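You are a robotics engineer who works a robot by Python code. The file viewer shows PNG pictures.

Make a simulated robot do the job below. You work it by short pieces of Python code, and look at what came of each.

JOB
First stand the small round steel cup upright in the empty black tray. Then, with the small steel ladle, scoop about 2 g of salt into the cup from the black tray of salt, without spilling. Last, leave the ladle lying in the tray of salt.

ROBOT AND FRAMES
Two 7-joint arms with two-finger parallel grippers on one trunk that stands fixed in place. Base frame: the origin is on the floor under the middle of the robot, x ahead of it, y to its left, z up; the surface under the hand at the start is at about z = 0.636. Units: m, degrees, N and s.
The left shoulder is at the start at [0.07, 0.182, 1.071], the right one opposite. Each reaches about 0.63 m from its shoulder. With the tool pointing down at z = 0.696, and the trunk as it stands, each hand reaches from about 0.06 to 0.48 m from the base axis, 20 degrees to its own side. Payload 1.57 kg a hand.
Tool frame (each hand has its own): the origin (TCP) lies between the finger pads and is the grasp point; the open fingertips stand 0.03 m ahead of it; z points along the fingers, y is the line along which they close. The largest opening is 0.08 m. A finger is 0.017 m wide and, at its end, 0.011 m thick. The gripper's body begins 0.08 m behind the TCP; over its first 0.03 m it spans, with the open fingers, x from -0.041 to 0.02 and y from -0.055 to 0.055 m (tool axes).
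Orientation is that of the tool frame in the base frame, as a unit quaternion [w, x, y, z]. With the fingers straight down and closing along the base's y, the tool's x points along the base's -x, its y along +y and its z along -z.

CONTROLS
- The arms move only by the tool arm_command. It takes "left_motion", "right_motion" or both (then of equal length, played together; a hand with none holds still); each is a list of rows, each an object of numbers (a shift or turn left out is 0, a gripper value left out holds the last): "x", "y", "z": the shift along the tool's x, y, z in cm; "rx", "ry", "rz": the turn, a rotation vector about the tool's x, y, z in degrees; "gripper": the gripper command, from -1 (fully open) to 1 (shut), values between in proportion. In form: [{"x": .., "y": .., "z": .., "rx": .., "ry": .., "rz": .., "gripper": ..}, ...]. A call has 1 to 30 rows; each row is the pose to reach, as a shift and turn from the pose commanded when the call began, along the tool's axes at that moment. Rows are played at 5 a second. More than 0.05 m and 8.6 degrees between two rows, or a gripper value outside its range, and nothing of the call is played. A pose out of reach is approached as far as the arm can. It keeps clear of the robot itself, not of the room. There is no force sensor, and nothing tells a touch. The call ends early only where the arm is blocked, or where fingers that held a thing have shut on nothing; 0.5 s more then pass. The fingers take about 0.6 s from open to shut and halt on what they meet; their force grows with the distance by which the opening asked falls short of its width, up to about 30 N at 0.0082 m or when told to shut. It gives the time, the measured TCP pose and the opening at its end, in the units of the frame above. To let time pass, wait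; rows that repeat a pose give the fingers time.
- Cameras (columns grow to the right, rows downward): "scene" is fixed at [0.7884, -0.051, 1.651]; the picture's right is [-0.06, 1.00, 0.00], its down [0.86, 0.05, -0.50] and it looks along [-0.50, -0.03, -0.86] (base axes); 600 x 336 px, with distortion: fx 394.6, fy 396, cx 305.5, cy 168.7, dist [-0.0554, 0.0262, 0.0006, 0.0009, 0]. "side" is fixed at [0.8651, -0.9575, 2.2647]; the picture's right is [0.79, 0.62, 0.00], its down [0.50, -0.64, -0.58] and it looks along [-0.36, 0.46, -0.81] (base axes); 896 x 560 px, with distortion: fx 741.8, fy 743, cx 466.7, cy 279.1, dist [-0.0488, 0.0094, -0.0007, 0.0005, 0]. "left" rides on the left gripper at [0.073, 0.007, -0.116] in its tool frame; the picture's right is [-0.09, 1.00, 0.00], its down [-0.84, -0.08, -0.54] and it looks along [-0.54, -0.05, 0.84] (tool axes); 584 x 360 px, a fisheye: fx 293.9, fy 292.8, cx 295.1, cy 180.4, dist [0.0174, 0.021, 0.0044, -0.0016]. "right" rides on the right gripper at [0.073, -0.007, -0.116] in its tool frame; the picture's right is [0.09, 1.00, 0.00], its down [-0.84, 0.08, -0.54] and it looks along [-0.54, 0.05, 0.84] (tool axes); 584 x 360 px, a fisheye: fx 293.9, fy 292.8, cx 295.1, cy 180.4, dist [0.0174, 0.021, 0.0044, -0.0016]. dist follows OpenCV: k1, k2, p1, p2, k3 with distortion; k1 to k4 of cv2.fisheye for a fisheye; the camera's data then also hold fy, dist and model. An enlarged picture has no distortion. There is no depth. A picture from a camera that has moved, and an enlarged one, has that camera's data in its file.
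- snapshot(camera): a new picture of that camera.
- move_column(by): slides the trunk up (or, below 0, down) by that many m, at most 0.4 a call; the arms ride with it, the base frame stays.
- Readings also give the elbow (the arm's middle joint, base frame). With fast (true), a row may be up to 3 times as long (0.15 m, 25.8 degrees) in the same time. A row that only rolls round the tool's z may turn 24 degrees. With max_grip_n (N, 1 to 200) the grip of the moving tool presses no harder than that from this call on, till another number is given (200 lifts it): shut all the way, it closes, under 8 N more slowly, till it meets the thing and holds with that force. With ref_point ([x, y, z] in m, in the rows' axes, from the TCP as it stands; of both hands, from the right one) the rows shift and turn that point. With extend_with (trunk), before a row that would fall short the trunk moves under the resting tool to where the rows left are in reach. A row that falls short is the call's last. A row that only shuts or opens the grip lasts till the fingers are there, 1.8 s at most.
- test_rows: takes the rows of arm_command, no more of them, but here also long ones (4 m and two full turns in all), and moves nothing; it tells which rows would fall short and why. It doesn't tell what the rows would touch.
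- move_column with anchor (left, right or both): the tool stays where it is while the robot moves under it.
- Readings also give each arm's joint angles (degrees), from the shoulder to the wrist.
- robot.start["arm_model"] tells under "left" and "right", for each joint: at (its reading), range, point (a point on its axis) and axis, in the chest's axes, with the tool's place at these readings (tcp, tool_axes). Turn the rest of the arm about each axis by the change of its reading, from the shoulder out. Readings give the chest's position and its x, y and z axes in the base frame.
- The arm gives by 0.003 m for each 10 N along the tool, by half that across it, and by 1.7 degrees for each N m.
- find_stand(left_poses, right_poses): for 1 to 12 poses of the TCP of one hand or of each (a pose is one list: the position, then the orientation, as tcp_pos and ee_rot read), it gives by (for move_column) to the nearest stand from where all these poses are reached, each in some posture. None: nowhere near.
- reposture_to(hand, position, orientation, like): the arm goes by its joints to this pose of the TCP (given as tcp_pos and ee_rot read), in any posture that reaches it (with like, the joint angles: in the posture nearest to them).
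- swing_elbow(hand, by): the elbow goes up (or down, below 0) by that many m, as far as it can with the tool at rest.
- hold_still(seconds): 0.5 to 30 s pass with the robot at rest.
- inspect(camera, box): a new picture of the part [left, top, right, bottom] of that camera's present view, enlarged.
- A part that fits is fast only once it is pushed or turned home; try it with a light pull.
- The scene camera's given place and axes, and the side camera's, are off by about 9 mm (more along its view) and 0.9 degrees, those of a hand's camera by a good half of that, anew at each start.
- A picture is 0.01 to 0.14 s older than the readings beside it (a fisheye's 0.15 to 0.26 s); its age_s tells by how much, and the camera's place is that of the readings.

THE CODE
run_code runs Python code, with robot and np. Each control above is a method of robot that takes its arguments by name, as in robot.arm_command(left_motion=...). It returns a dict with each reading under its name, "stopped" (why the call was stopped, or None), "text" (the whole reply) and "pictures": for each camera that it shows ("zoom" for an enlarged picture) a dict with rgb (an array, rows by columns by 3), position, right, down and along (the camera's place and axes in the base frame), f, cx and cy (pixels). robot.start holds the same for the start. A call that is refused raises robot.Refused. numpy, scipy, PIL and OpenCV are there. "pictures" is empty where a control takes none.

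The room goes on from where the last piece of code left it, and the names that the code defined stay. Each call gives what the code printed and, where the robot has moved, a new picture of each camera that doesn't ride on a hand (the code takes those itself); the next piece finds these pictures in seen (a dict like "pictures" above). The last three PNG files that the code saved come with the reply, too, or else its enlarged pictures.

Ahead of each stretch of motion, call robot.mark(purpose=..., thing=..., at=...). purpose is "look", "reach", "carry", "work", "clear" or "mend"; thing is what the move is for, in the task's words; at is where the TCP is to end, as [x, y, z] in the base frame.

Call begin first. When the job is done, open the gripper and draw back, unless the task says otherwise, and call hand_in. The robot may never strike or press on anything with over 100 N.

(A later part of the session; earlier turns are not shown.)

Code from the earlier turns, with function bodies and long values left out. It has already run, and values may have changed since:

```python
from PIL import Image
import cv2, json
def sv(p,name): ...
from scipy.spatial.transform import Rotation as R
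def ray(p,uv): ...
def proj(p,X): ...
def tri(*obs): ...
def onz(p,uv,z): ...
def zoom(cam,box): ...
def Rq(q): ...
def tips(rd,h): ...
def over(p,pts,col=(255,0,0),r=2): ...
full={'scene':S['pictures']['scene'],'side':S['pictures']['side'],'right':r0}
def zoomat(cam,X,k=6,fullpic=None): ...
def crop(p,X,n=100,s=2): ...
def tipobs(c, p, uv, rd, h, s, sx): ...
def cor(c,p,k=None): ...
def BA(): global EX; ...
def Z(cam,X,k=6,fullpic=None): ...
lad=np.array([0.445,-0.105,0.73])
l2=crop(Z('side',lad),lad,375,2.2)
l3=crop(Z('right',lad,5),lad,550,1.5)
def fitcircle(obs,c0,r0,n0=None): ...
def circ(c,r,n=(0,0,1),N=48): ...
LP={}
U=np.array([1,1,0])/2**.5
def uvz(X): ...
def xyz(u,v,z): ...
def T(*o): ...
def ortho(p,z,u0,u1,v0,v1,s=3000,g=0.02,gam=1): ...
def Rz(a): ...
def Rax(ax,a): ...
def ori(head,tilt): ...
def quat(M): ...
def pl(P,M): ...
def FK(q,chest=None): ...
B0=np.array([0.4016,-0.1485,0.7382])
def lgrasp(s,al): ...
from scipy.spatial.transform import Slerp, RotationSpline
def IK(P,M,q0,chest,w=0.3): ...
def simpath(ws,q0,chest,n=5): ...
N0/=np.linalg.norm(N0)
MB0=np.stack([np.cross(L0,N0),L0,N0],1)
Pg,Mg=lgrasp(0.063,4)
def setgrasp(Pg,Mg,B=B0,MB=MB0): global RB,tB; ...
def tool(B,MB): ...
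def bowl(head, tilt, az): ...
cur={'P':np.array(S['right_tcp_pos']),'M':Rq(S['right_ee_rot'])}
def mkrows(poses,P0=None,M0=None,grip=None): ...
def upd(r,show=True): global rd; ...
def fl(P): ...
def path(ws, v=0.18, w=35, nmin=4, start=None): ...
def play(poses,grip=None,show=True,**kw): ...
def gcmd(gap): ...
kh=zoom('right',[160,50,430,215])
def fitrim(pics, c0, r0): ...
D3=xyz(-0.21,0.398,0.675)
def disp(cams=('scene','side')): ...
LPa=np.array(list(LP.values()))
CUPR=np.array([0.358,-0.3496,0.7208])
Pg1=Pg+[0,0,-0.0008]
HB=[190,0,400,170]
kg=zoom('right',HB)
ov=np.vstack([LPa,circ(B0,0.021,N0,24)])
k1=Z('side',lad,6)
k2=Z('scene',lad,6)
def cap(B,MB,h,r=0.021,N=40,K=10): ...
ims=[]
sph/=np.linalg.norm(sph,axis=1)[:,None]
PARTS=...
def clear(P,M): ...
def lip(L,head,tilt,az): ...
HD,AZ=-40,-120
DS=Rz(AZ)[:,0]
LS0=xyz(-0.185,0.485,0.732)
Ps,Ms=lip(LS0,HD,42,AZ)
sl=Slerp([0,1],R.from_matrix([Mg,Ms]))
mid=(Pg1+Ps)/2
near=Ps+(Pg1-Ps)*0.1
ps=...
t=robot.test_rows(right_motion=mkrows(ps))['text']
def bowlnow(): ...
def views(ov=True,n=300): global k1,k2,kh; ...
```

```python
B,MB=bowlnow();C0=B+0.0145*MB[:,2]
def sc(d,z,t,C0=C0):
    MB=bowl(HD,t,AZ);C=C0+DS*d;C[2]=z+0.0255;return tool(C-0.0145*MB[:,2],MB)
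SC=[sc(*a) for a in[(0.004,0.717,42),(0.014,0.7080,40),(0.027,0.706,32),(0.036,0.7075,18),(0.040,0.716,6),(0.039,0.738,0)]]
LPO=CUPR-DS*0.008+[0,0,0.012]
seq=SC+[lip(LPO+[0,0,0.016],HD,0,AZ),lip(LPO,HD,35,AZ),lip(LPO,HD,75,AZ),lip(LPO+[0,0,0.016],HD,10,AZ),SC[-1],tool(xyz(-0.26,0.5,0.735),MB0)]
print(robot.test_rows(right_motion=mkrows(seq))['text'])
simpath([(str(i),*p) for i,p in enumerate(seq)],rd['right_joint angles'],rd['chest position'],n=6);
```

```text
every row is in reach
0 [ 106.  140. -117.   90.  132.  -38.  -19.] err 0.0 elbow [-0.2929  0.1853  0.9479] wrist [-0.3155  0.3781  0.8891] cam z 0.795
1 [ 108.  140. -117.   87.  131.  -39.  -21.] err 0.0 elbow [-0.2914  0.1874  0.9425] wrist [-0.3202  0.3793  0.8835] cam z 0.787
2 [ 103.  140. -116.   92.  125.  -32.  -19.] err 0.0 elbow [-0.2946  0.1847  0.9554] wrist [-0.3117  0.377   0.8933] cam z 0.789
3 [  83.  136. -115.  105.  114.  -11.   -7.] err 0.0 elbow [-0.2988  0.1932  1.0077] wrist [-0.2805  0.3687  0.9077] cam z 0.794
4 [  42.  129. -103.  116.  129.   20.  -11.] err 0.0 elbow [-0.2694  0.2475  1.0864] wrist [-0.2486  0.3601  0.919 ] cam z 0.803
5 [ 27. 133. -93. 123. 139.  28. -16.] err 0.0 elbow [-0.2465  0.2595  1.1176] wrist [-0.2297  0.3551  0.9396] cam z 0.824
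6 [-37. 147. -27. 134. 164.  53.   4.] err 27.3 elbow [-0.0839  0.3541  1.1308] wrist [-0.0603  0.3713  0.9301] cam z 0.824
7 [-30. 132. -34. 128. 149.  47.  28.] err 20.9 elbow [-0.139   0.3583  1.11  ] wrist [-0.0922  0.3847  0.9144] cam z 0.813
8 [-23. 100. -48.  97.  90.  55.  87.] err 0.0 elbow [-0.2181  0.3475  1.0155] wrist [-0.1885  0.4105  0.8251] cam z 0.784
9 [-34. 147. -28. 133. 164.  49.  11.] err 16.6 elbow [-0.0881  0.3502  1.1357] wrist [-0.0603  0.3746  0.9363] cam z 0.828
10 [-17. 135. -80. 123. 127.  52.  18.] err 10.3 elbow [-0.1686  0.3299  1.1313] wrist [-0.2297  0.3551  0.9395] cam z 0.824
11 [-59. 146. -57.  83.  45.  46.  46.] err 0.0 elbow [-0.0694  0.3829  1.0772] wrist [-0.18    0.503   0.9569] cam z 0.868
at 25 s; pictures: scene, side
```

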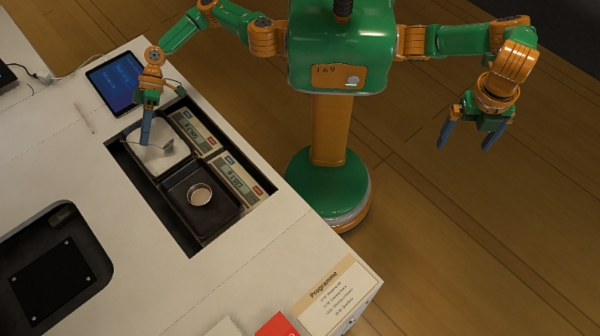

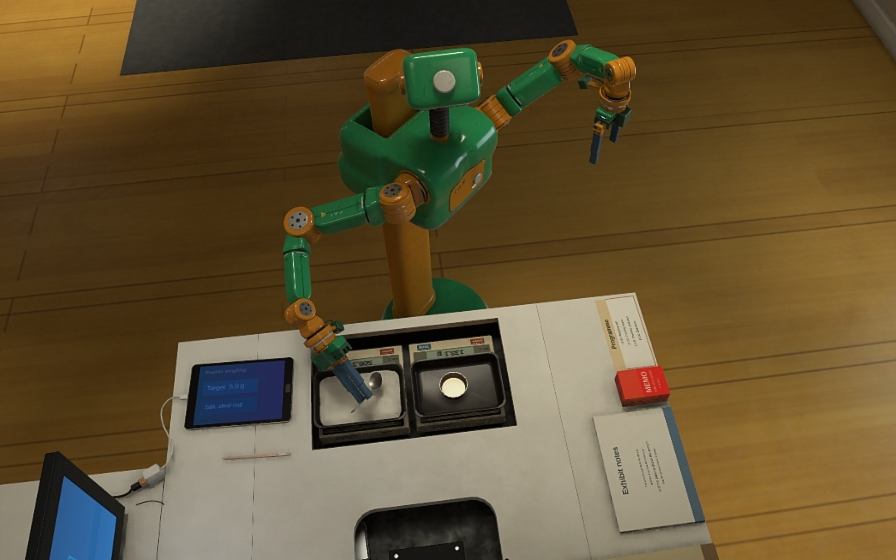

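```python
ps=path(SC,v=0.045,w=18)
print(len(ps),[clear(*p)['bowl'] for p in ps],min(clear(*p)['fing'] for p in ps))
t=robot.test_rows(right_motion=mkrows(ps+seq[6:10]))['text'];print(t)
if t.startswith('every'):
    robot.mark(purpose='work',thing='salt',at=fl(ps[-1][0]))
    play(ps)
views(False)
```

```text
20 [0.729, 0.724, 0.718, 0.712, 0.708, 0.707, 0.706, 0.706, 0.706, 0.706, 0.707, 0.708, 0.709, 0.711, 0.713, 0.717, 0.723, 0.73, 0.736, 0.738] 0.732
every row is in reach
t 29.5 stop None P [ 0.2155 -0.5194  0.8107] gap 0.0132 q [29.1, 132.9, -93.9, 123.2, 139.4, 27.1, -18.3] elbow [0.0051, -0.3552, 1.1151] chest [0.0013, -0.0006, 1.0007]
rows 20 err mm [0.2 0.4 0.6] deg [-0.09 -0.27  0.19]
at 30 s; pictures: scene, side, a.png
```

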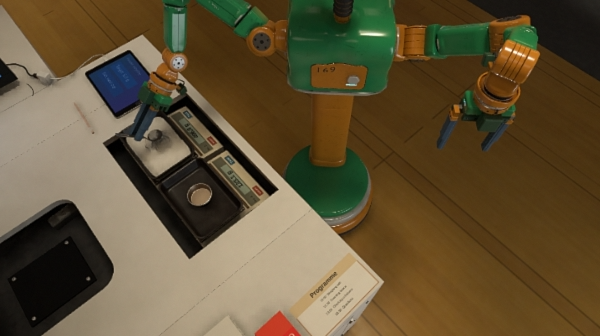

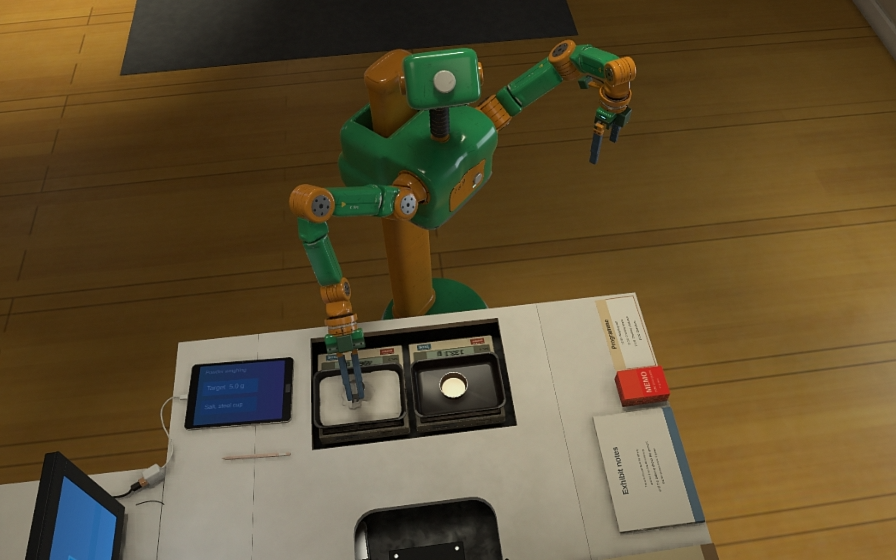

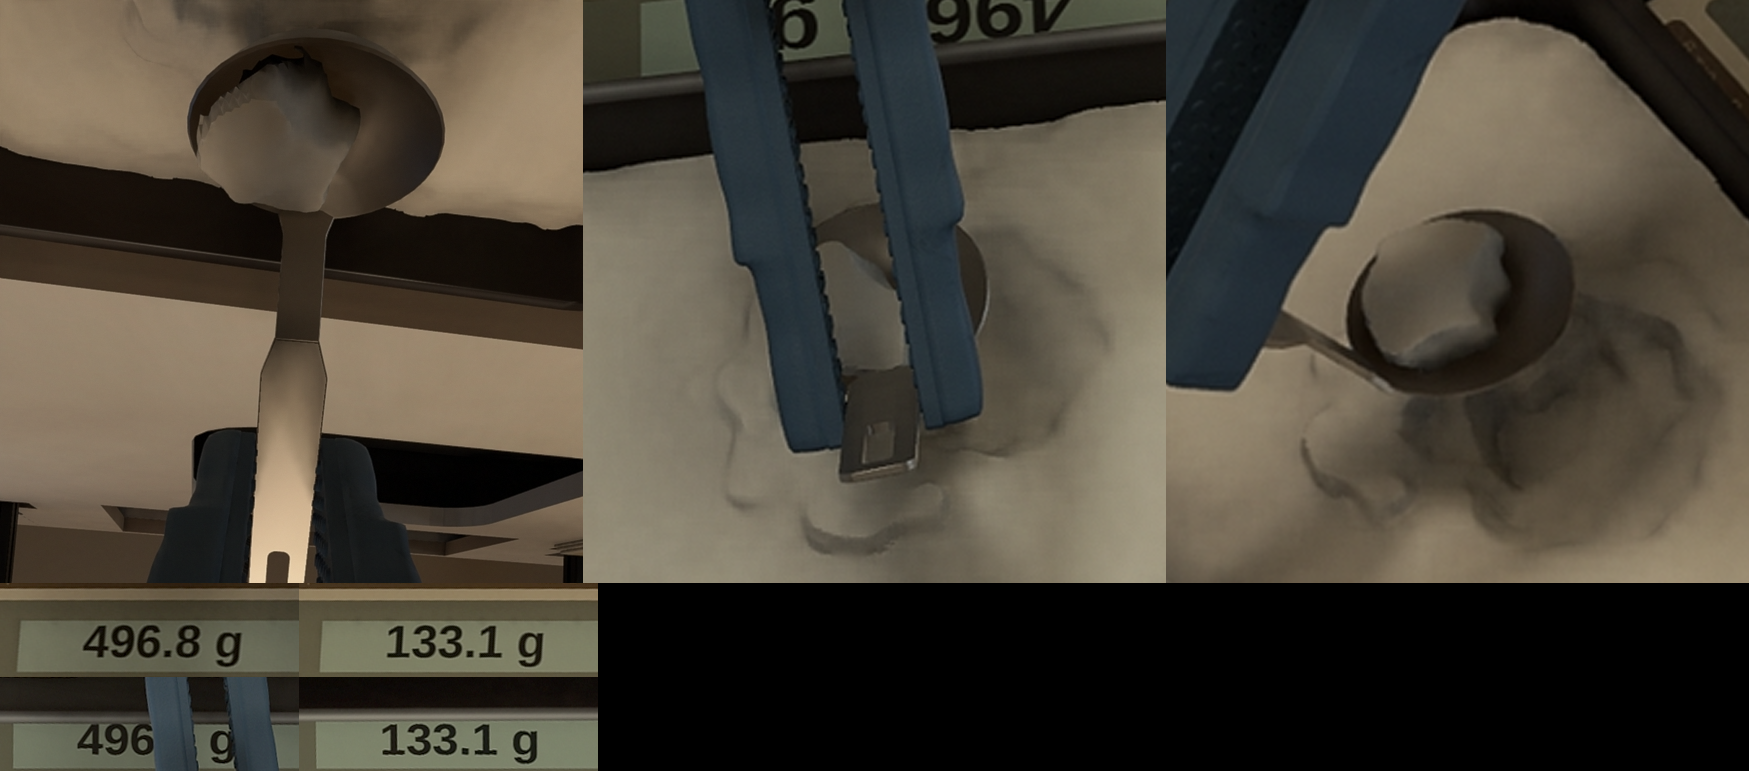

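```python
r=robot.hold_still(seconds=1.0);print(r['time_s'])
views(False)
kk=zoom('right',[245,5,345,75]);sv(kk,'b.png')
```

```text
31.2
at 31 s; pictures: scene, side, a.png, b.png
```

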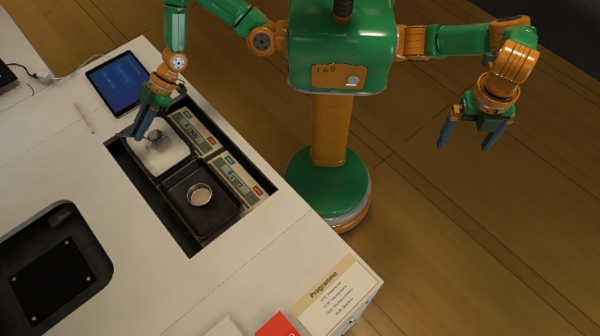

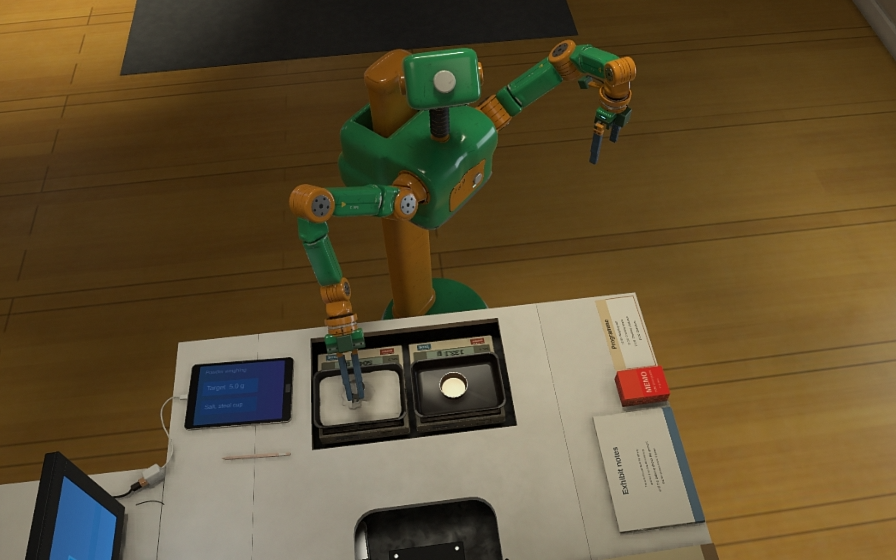

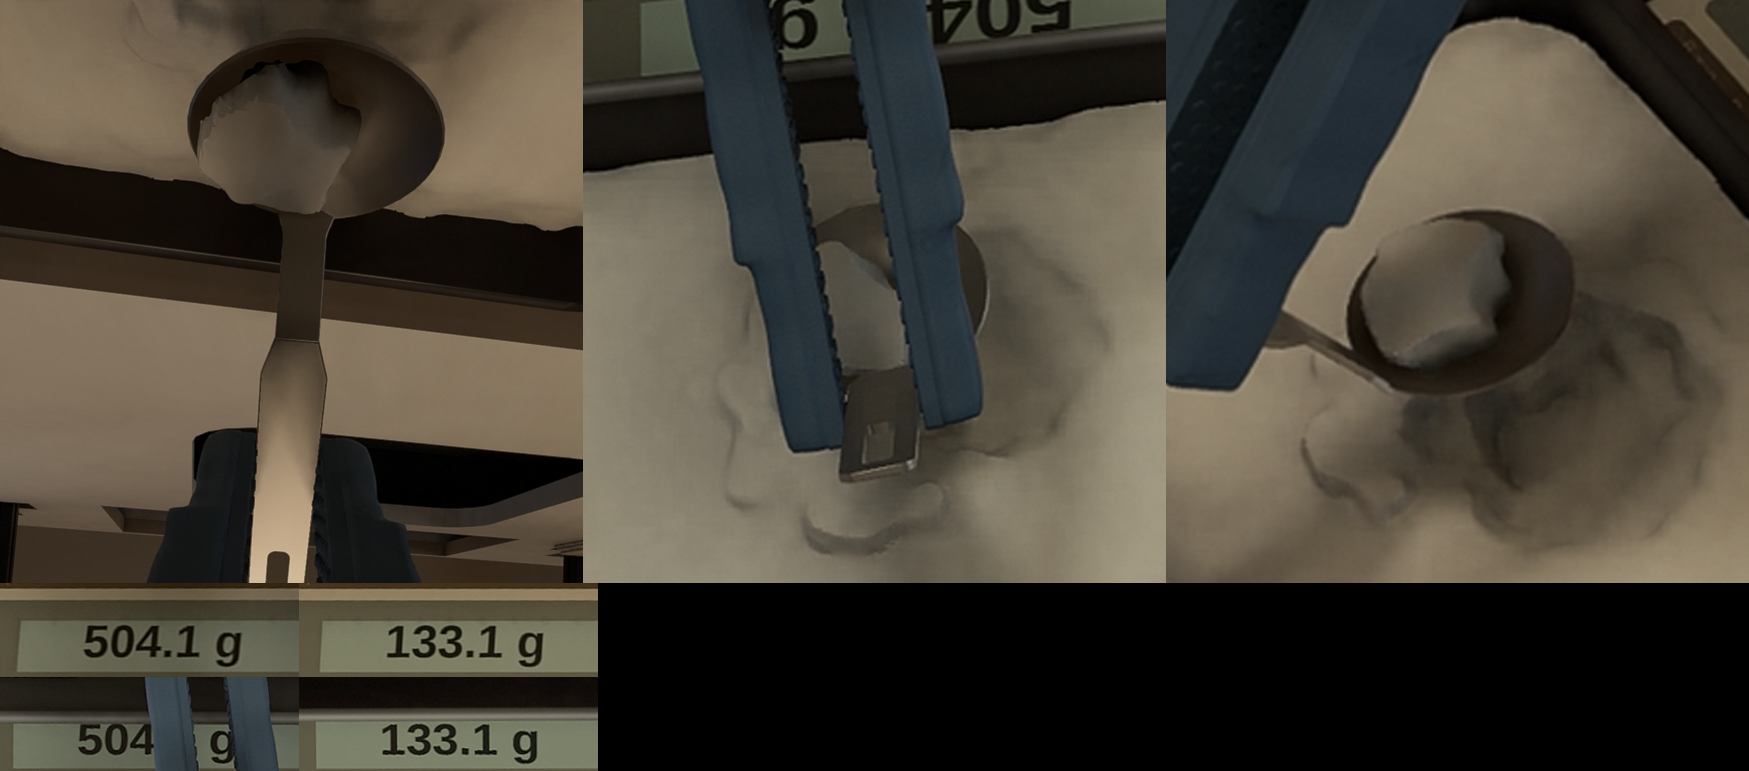

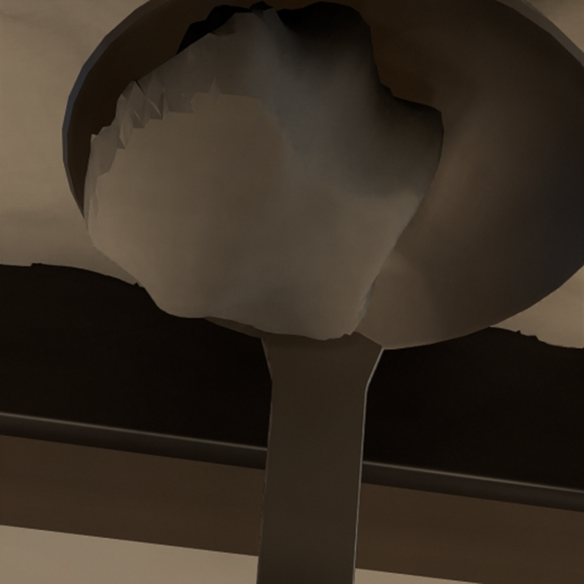

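```python
d0=disp(('scene',))
B,MB=bowlnow();LT=B+0.021*DS;print(uvz(LT))
TILT=0
def shedpose(t): 
    L=LT.copy();L[2]=np.interp(t,[0,30,60,80],[LT[2],0.738,0.738,0.742]);L=L-DS*np.interp(t,[0,30],[0,0.01]);return lip(L,HD,t,AZ)
def tiltto(t,f,w=10,show=True):
    global TILT
    n=max(2,int(np.ceil(abs(t-TILT)/w*5)));s=np.linspace(0,1,n+1)[1:];s=s*s*(3-2*s)
    ps=[f(TILT+(t-TILT)*x) for x in s]
    tx=robot.test_rows(right_motion=mkrows(ps))['text'];assert tx.startswith('every'),tx
    robot.mark(purpose='work',thing='salt',at=fl(ps[-1][0]))
    play(ps,show=show);TILT=t
tiltto(28,shedpose,14)
robot.hold_still(seconds=1.5)
views(False);Image.fromarray(d0).save('b.png')
```

```text
[-0.2373  0.499   0.749 ]
t 33.6 stop None P [ 0.2048 -0.5392  0.8008] gap 0.0132 q [92.6, 139.4, -108.5, 96.0, 127.8, -30.2, -17.4] elbow [-0.0807, -0.3398, 0.9873] chest [0.0009, -0.0008, 1.0007]
rows 10 err mm [ 0.1 -1.1  0.7] deg [ 0.14 -0.05  0.02]
at 39 s; pictures: scene, side, a.png, b.png
```

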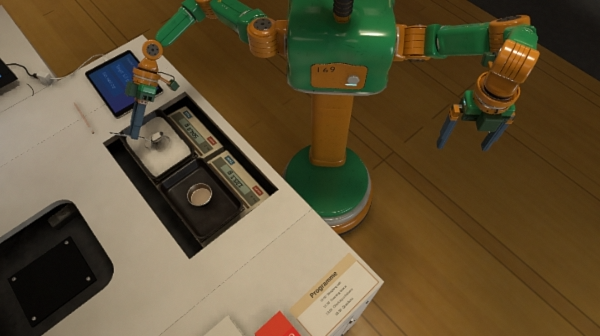

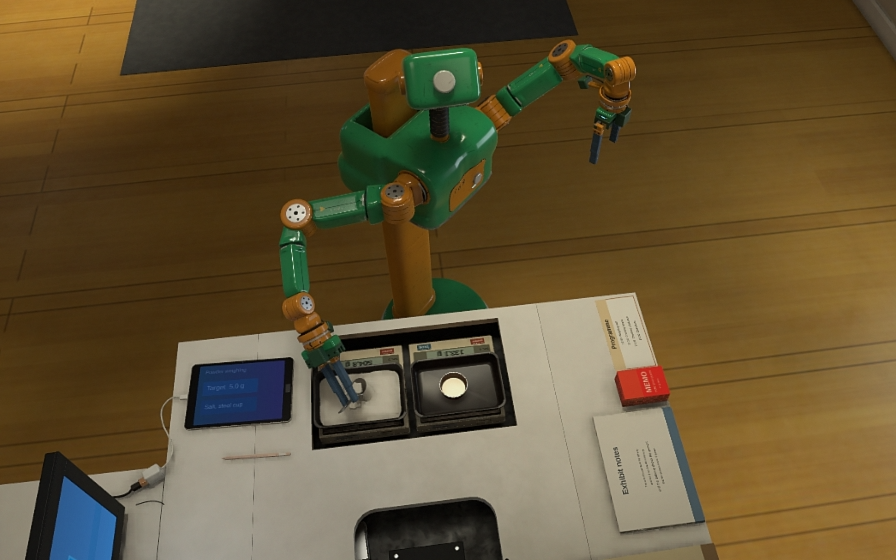

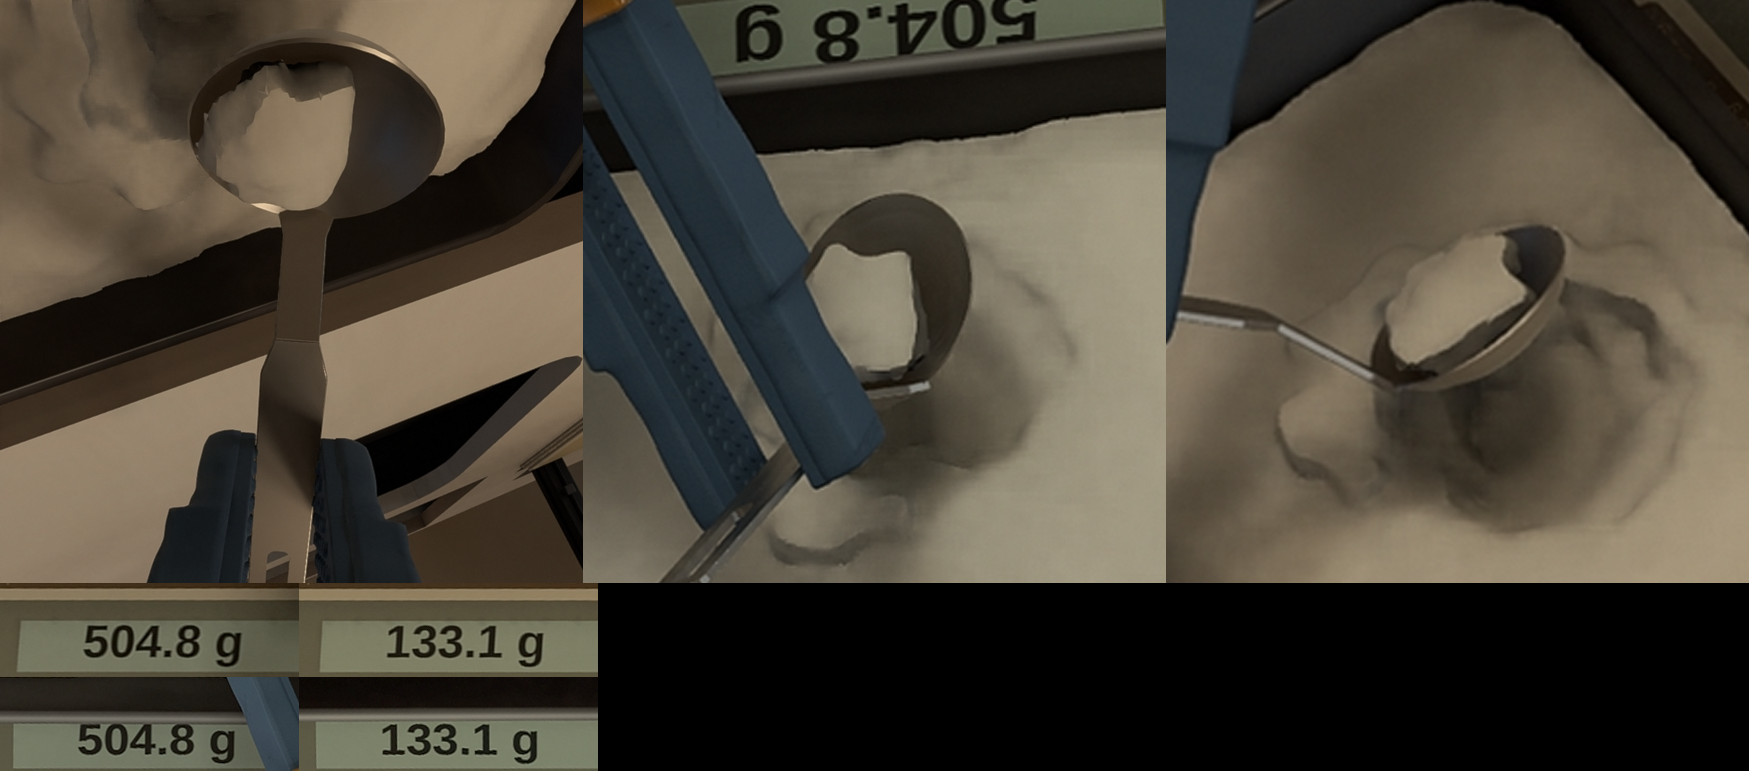

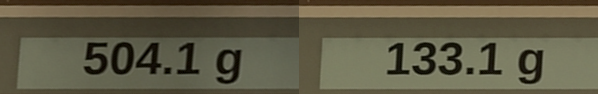

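```python
tiltto(35,shedpose,7)
robot.hold_still(seconds=1.2)
views(False)
```

```text
t 45.2 stop None P [ 0.2034 -0.5442  0.795 ] gap 0.0132 q [99.2, 137.9, -109.4, 86.9, 132.8, -39.6, -21.2] elbow [-0.0755, -0.3439, 0.9697] chest [0.001, -0.0009, 1.0007]
rows 5 err mm [ 2.  -0.2 -2.1] deg [-0.07  0.19  0.24]
at 50 s; pictures: scene, side, a.png
```

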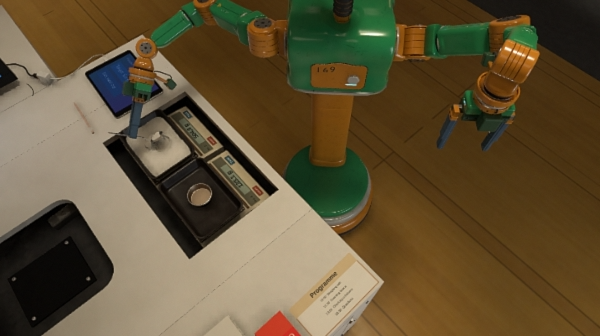

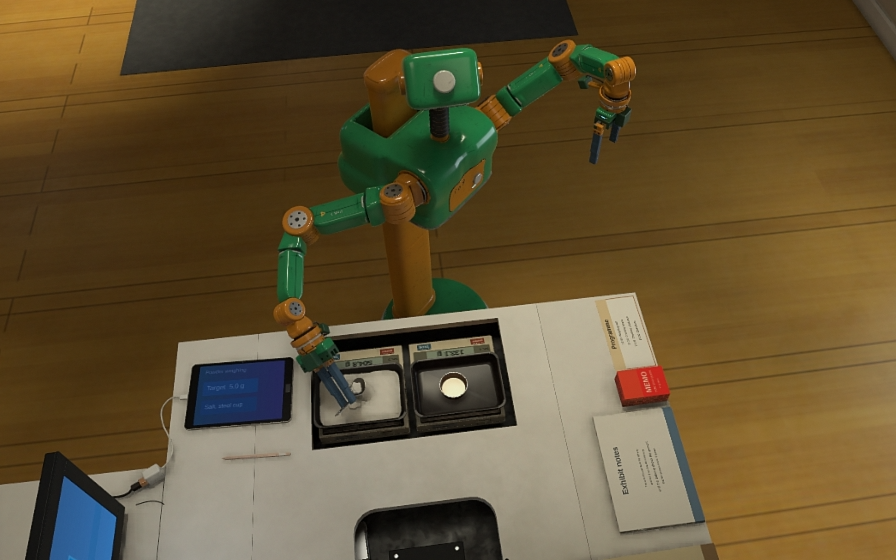

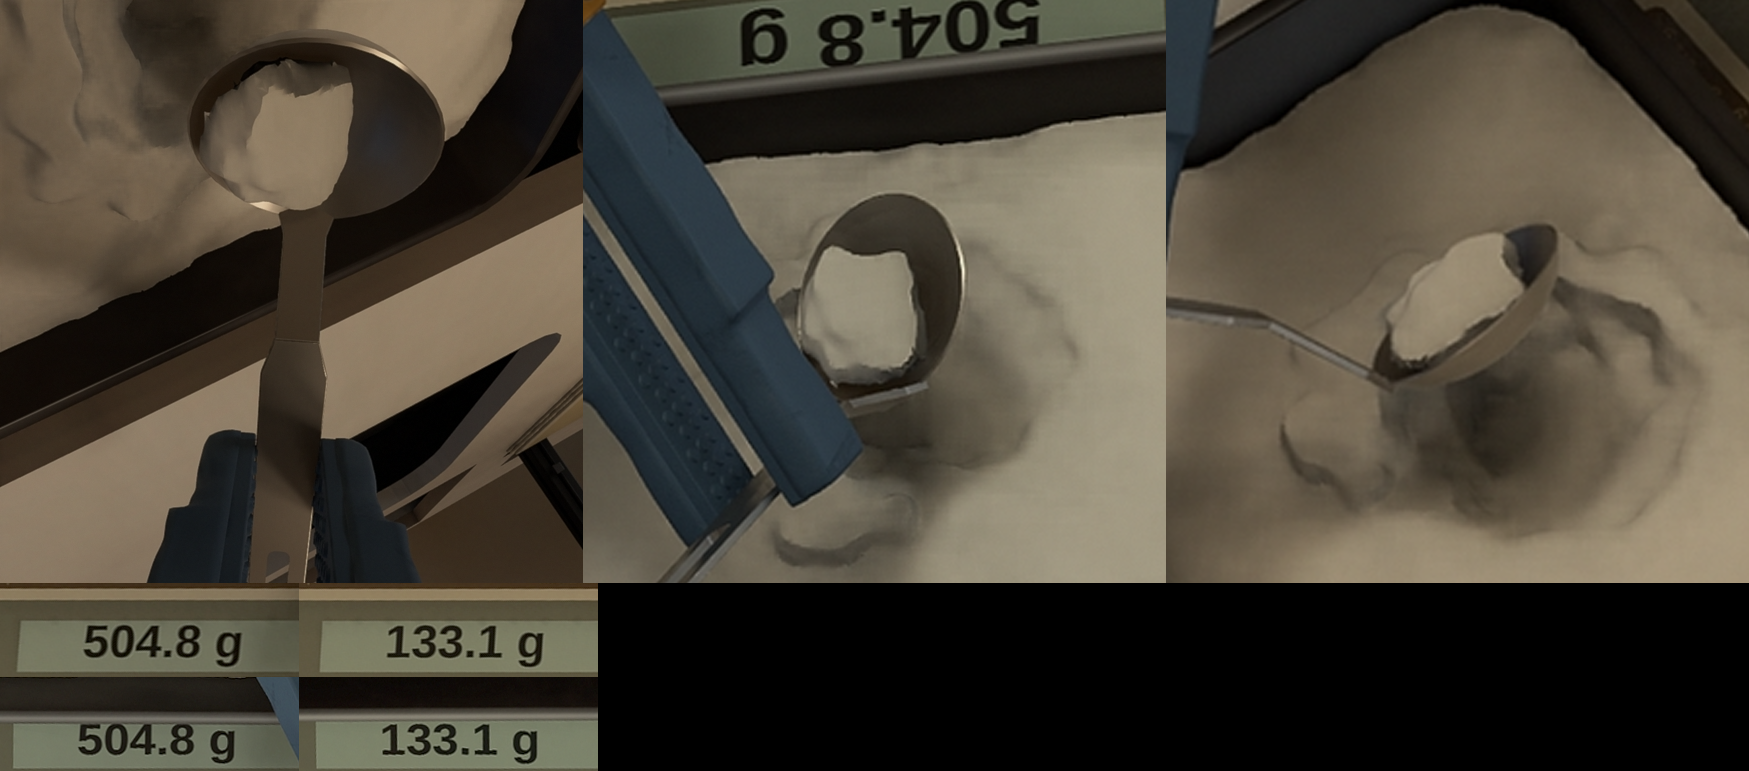

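```python
import time
def d1(D,c='scene'):
    p=Z(c,D,6);u=D@U
    return ortho(p,0.675,u-0.035,u+0.04,0.385,0.405,2500,g=0,gam=0.8)[::-1,::-1]
def changed(a,b):
    f=lambda x:(lambda g:g/np.median(g))(cv2.GaussianBlur(x.astype(np.float32).mean(2),(0,0),1.2))
    return float(np.abs(f(a)-f(b)).max())
def creep(f,D,step,tmax,c='scene'):
    ref=d1(D,c);ims=[ref]
    while TILT+step<=tmax+1e-6:
        tiltto(TILT+step,f,5,show=False);time.sleep(0.3)
        im=d1(D,c);ims.append(im);ch_=changed(ref,im);print(TILT,rd['time_s'],round(ch_,2))
        if ch_>0.2:break
    Image.fromarray(np.vstack(ims)).save('b.png')
creep(shedpose,D3,3,50)
views(False)
```

```text
38 56.2 0.03
41 58.5 0.03
44 60.7 0.97
at 65 s; pictures: scene, side, b.png, a.png
```

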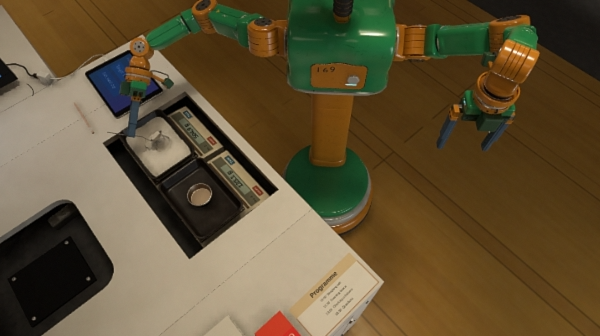

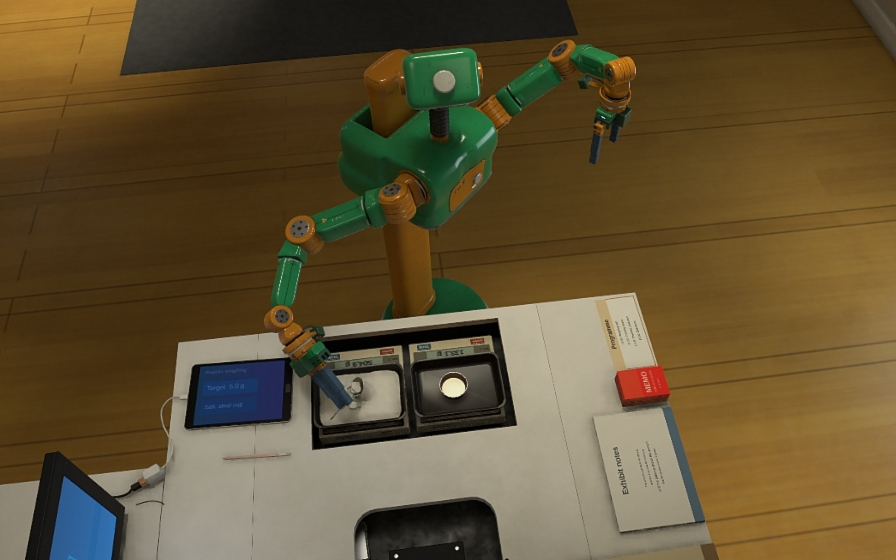

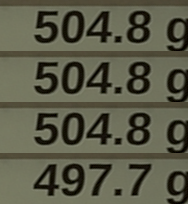

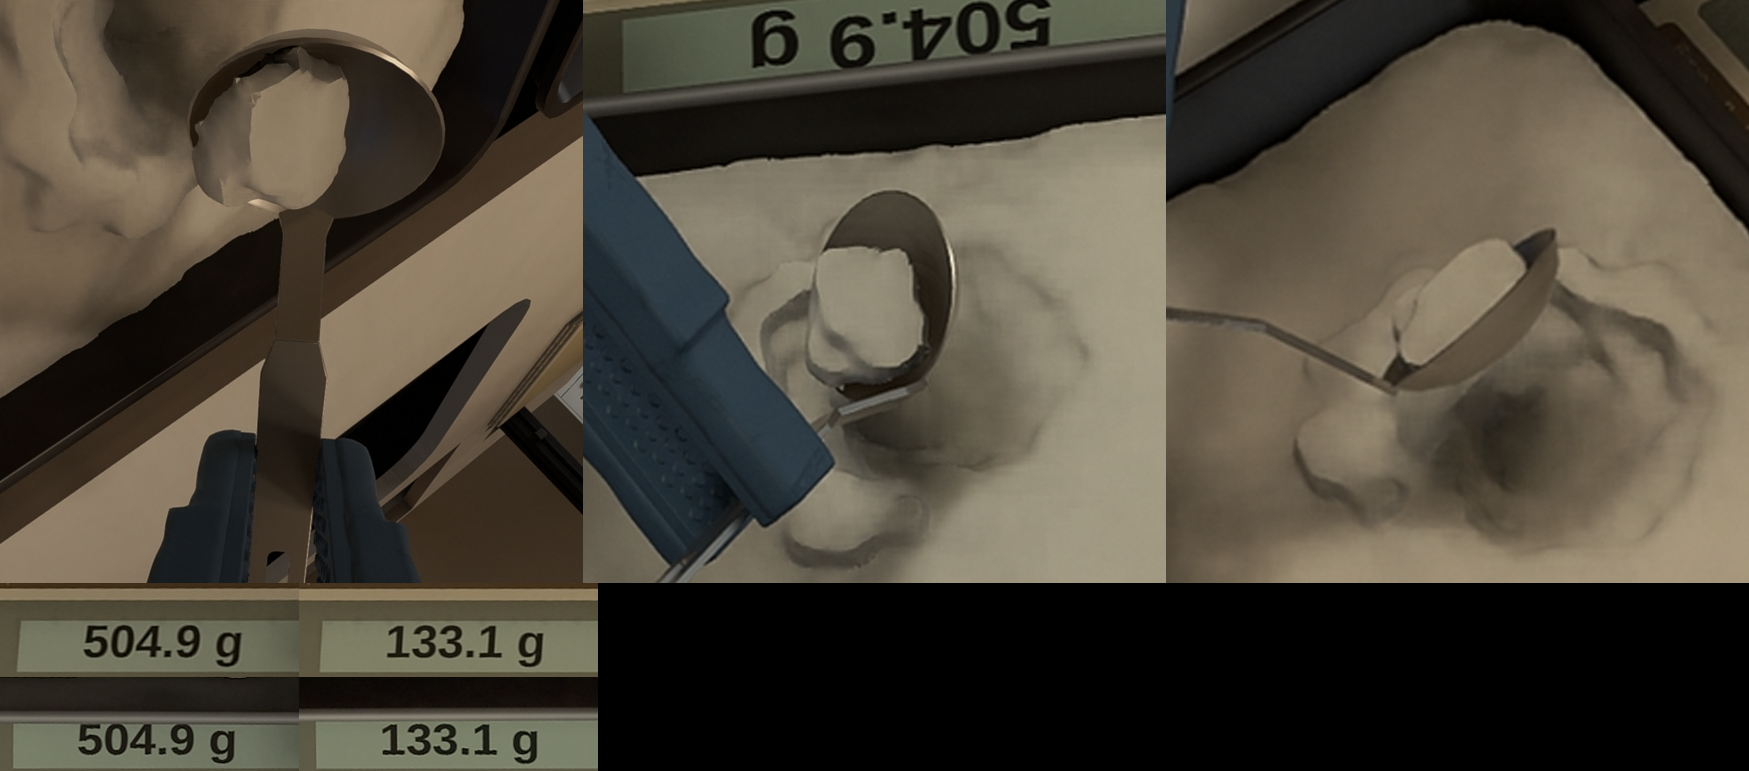

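```python
print([ (t,clear(*shedpose(t))) for t in (60,70,80)])
creep(shedpose,D3,3,59)
views(False)
```

```text
[(60, {'body': 0.772, 'ring': 0.797, 'cam': 0.783, 'wrist': 0.832, 'fing': 0.751, 'hend': 0.79, 'bowl': 0.738}), (70, {'body': 0.758, 'ring': 0.779, 'cam': 0.775, 'wrist': 0.807, 'fing': 0.747, 'hend': 0.778, 'bowl': 0.74}), (80, {'body': 0.743, 'ring': 0.758, 'cam': 0.766, 'wrist': 0.78, 'fing': 0.743, 'hend': 0.764, 'bowl': 0.742})]
47 70.9 0.03
50 73.1 0.03
53 75.3 0.95
at 80 s; pictures: scene, side, b.png, a.png
```

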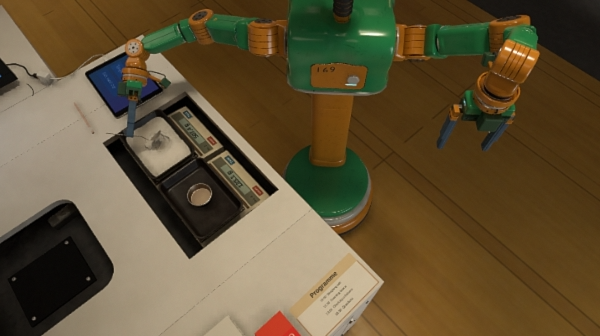

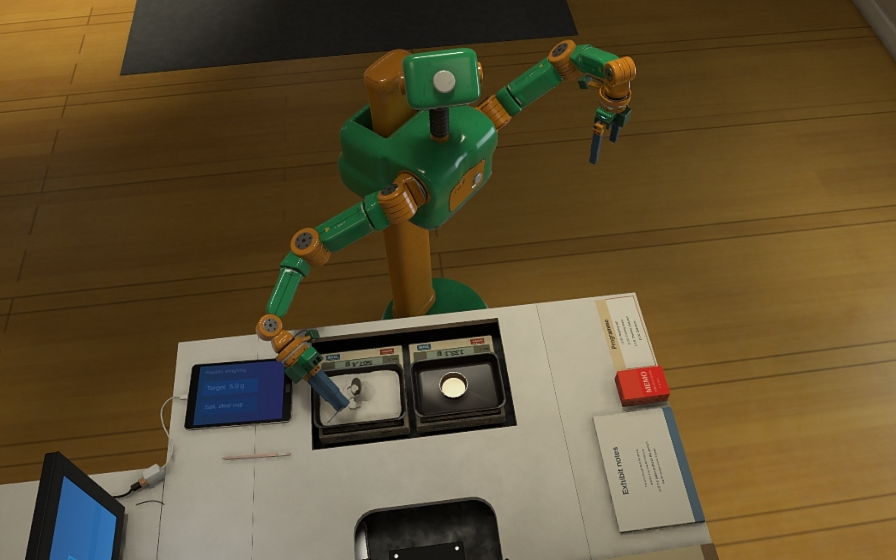

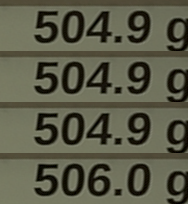

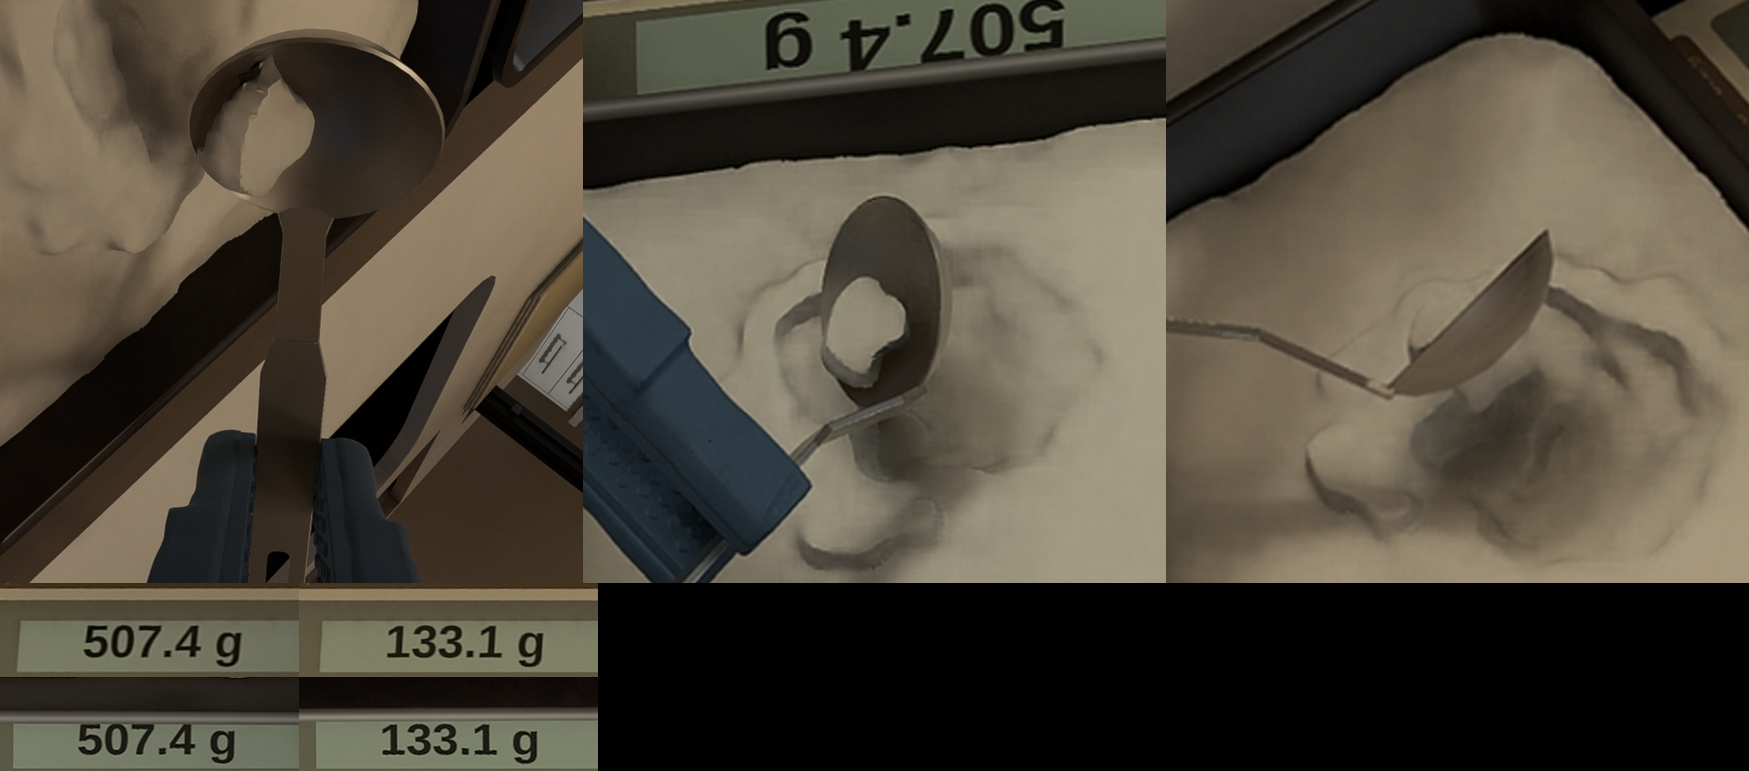

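```python
AZP=-115;DP=Rz(AZP)[:,0]
def pourpose(t):
    L=CUPR-DP*0.004;L[2]=np.interp(t,[20,50,65,75,85,95],[0.741,0.729,0.728,0.732,0.741,0.755]);return lip(L,HD,t,AZP)
for t in(25,50,65,75,80,85,90,95):print(t,clear(*pourpose(t)))
La=LT-DS*0.012;La[2]=0.742
Lb=xyz(-0.19,0.497,0.752);Lc=xyz(-0.05,0.499,0.752)
ps=path([lip(La,HD,36,AZ),lip(Lb,HD,20,AZ),lip(Lc,HD,20,-117),pourpose(28)],v=0.085,w=20)
print(len(ps),[clear(*p)['bowl'] for p in ps]);print([round(float(np.degrees(np.arccos((p[1]@RB)[2,2])))) for p in ps]);print([round(float((p[0]+p[1]@tB)@U),3) for p in ps])
t=robot.test_rows(right_motion=mkrows(ps+[pourpose(a) for a in(50,70,90)]))['text'];print(t)
if t.startswith('every'):
    robot.mark(purpose='carry',thing='salt',at=fl(ps[-1][0]))
    play(ps)
    views(True,400)
```

```text
25 {'body': 0.82, 'ring': 0.847, 'cam': 0.805, 'wrist': 0.896, 'fing': 0.767, 'hend': 0.824, 'bowl': 0.736}
50 {'body': 0.782, 'ring': 0.812, 'cam': 0.789, 'wrist': 0.855, 'fing': 0.745, 'hend': 0.789, 'bowl': 0.729}
65 {'body': 0.759, 'ring': 0.784, 'cam': 0.778, 'wrist': 0.82, 'fing': 0.735, 'hend': 0.767, 'bowl': 0.728}
75 {'body': 0.746, 'ring': 0.766, 'cam': 0.772, 'wrist': 0.796, 'fing': 0.733, 'hend': 0.755, 'bowl': 0.732}
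80 {'body': 0.742, 'ring': 0.759, 'cam': 0.77, 'wrist': 0.785, 'fing': 0.734, 'hend': 0.752, 'bowl': 0.737}
85 {'body': 0.735, 'ring': 0.752, 'cam': 0.769, 'wrist': 0.774, 'fing': 0.734, 'hend': 0.748, 'bowl': 0.741}
90 {'body': 0.731, 'ring': 0.747, 'cam': 0.769, 'wrist': 0.764, 'fing': 0.736, 'hend': 0.747, 'bowl': 0.748}
95 {'body': 0.727, 'ring': 0.742, 'cam': 0.769, 'wrist': 0.755, 'fing': 0.739, 'hend': 0.745, 'bowl': 0.755}
24 [0.738, 0.738, 0.739, 0.739, 0.74, 0.741, 0.742, 0.744, 0.746, 0.747, 0.747, 0.747, 0.747, 0.747, 0.747, 0.747, 0.747, 0.747, 0.747, 0.746, 0.743, 0.739, 0.736, 0.735]
[52, 50, 46, 42, 39, 35, 31, 26, 22, 20, 20, 20, 20, 20, 20, 20, 20, 20, 20, 21, 23, 25, 27, 28]
[-0.216, -0.216, -0.216, -0.214, -0.211, -0.209, -0.204, -0.196, -0.187, -0.175, -0.162, -0.147, -0.132, -0.116, -0.099, -0.082, -0.066, -0.049, -0.034, -0.019, -0.003, 0.013, 0.023, 0.027]
every row is in reach
t 89.5 stop None P [ 0.378  -0.3698  0.7959] gap 0.0132 q [-26.1, 133.8, -29.7, 130.1, 164.2, 40.5, 11.2] elbow [0.1507, -0.3465, 1.1189] chest [0.002, 0.0006, 1.0003]
rows 24 err mm [ 2.5  1.9 -2.2] deg [ 0.05 -0.11  0.  ]
at 93 s; pictures: scene, side, a.png
```

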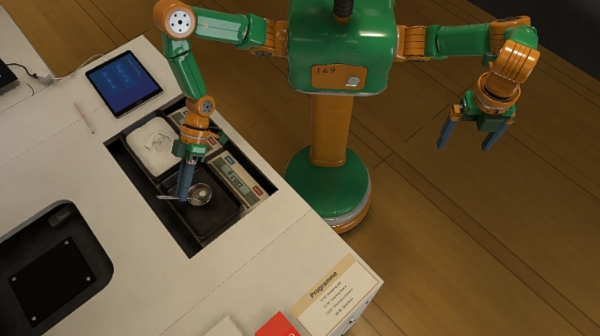

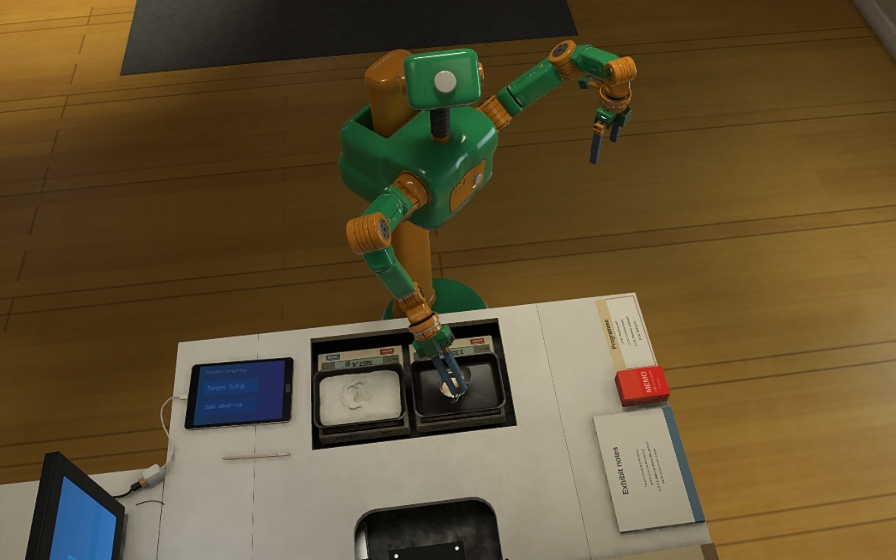

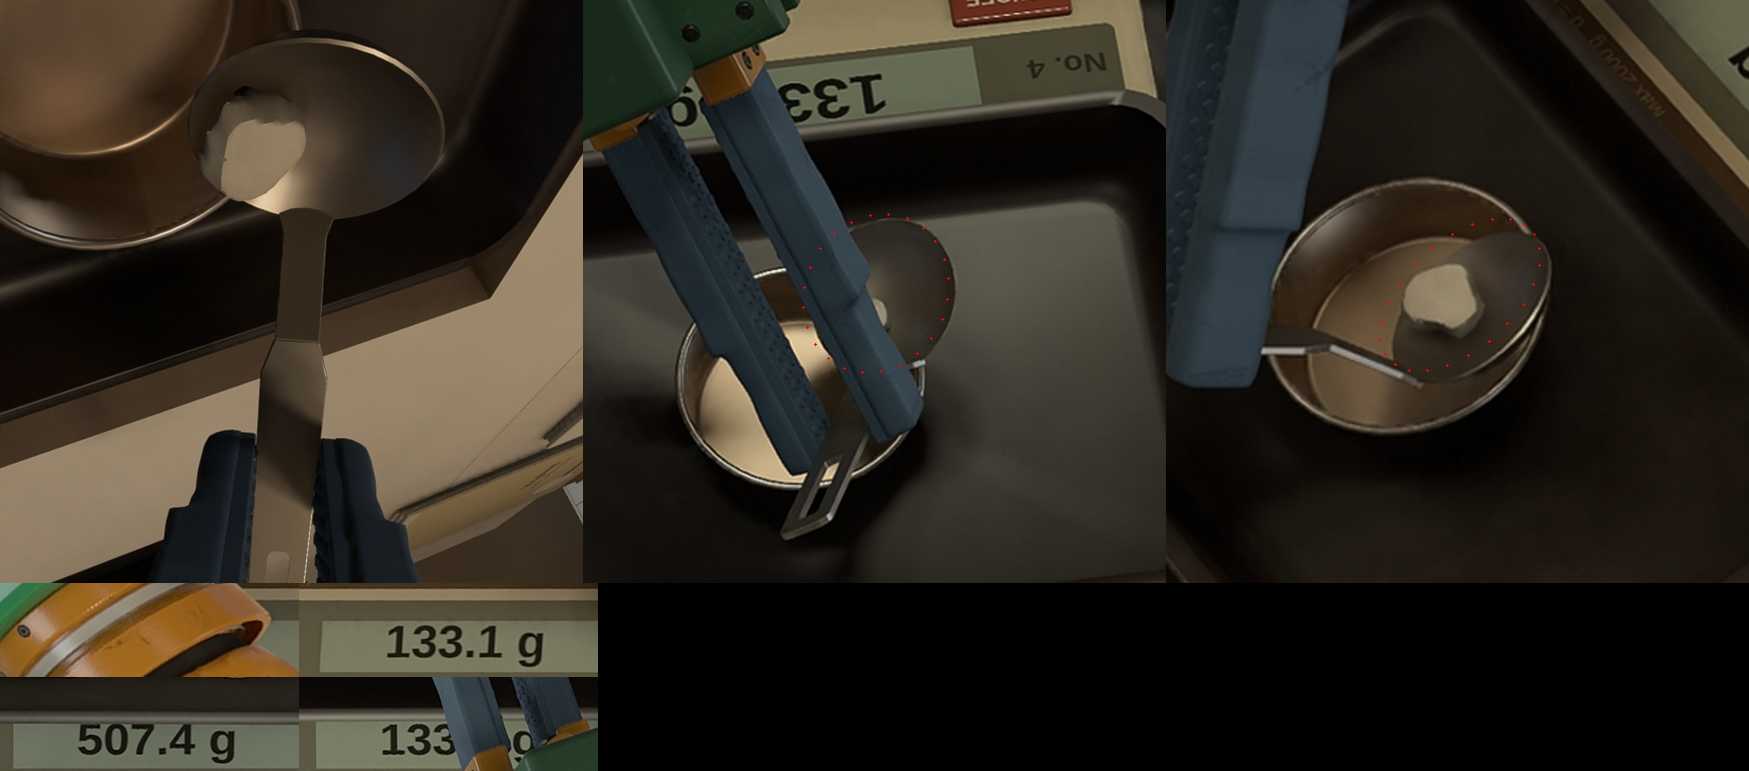

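```python
B,MB=bowlnow()
u1=proj(k1,B)[0]+[8,4];u2=proj(k2,B)[0]+[12,14]
X,e=tri((k1,u1),(k2,u2));print((X-B)*1000,e)
print(uvz(X+0.021*Rax(Rz(AZP)[:,1],28)@DP),uvz(CUPR))
print(FK(rd['right_joint angles'],rd['chest position'])[0],cur['P'],cur['Pm'])
```

```text
[ 1.2734  1.9701 -3.9589] [0.0001, 0.0001]
[0.012  0.4985 0.7338] [0.0059 0.5003 0.7208]
[ 0.3758 -0.3693  0.7973] [ 0.3755 -0.3717  0.7981] [ 0.378  -0.3698  0.7959]
at 93 s; pictures: none, as the robot has not moved
```

```python
OFF=np.array([-0.001,-0.0015,0.003])
def pour2(t):
    P,M=pourpose(t);return P+OFF*np.interp(t,[28,45],[0,1]),M
angs=[30,34,39,44,49,53,56,59,62,65,68,71,74,77,79,80]
ps=[pour2(a) for a in angs]
t=robot.test_rows(right_motion=mkrows(ps))['text'];print(t)
if t.startswith('every'):
    robot.mark(purpose='work',thing='salt',at=fl(ps[-1][0]))
    play(ps);TILT=80
    views(True,400)
```

```text
every row is in reach
t 101.0 stop None P [ 0.3579 -0.4112  0.7612] gap 0.0132 q [9.0, 96.7, -73.6, 88.6, 69.9, 49.7, 107.8] elbow [0.0782, -0.4018, 1.0035] chest [0.0022, -0.0006, 0.9995]
rows 16 err mm [ 0.8 -0.7 -2.3] deg [-0.2   0.03  0.11]
at 101 s; pictures: scene, side, a.png
```

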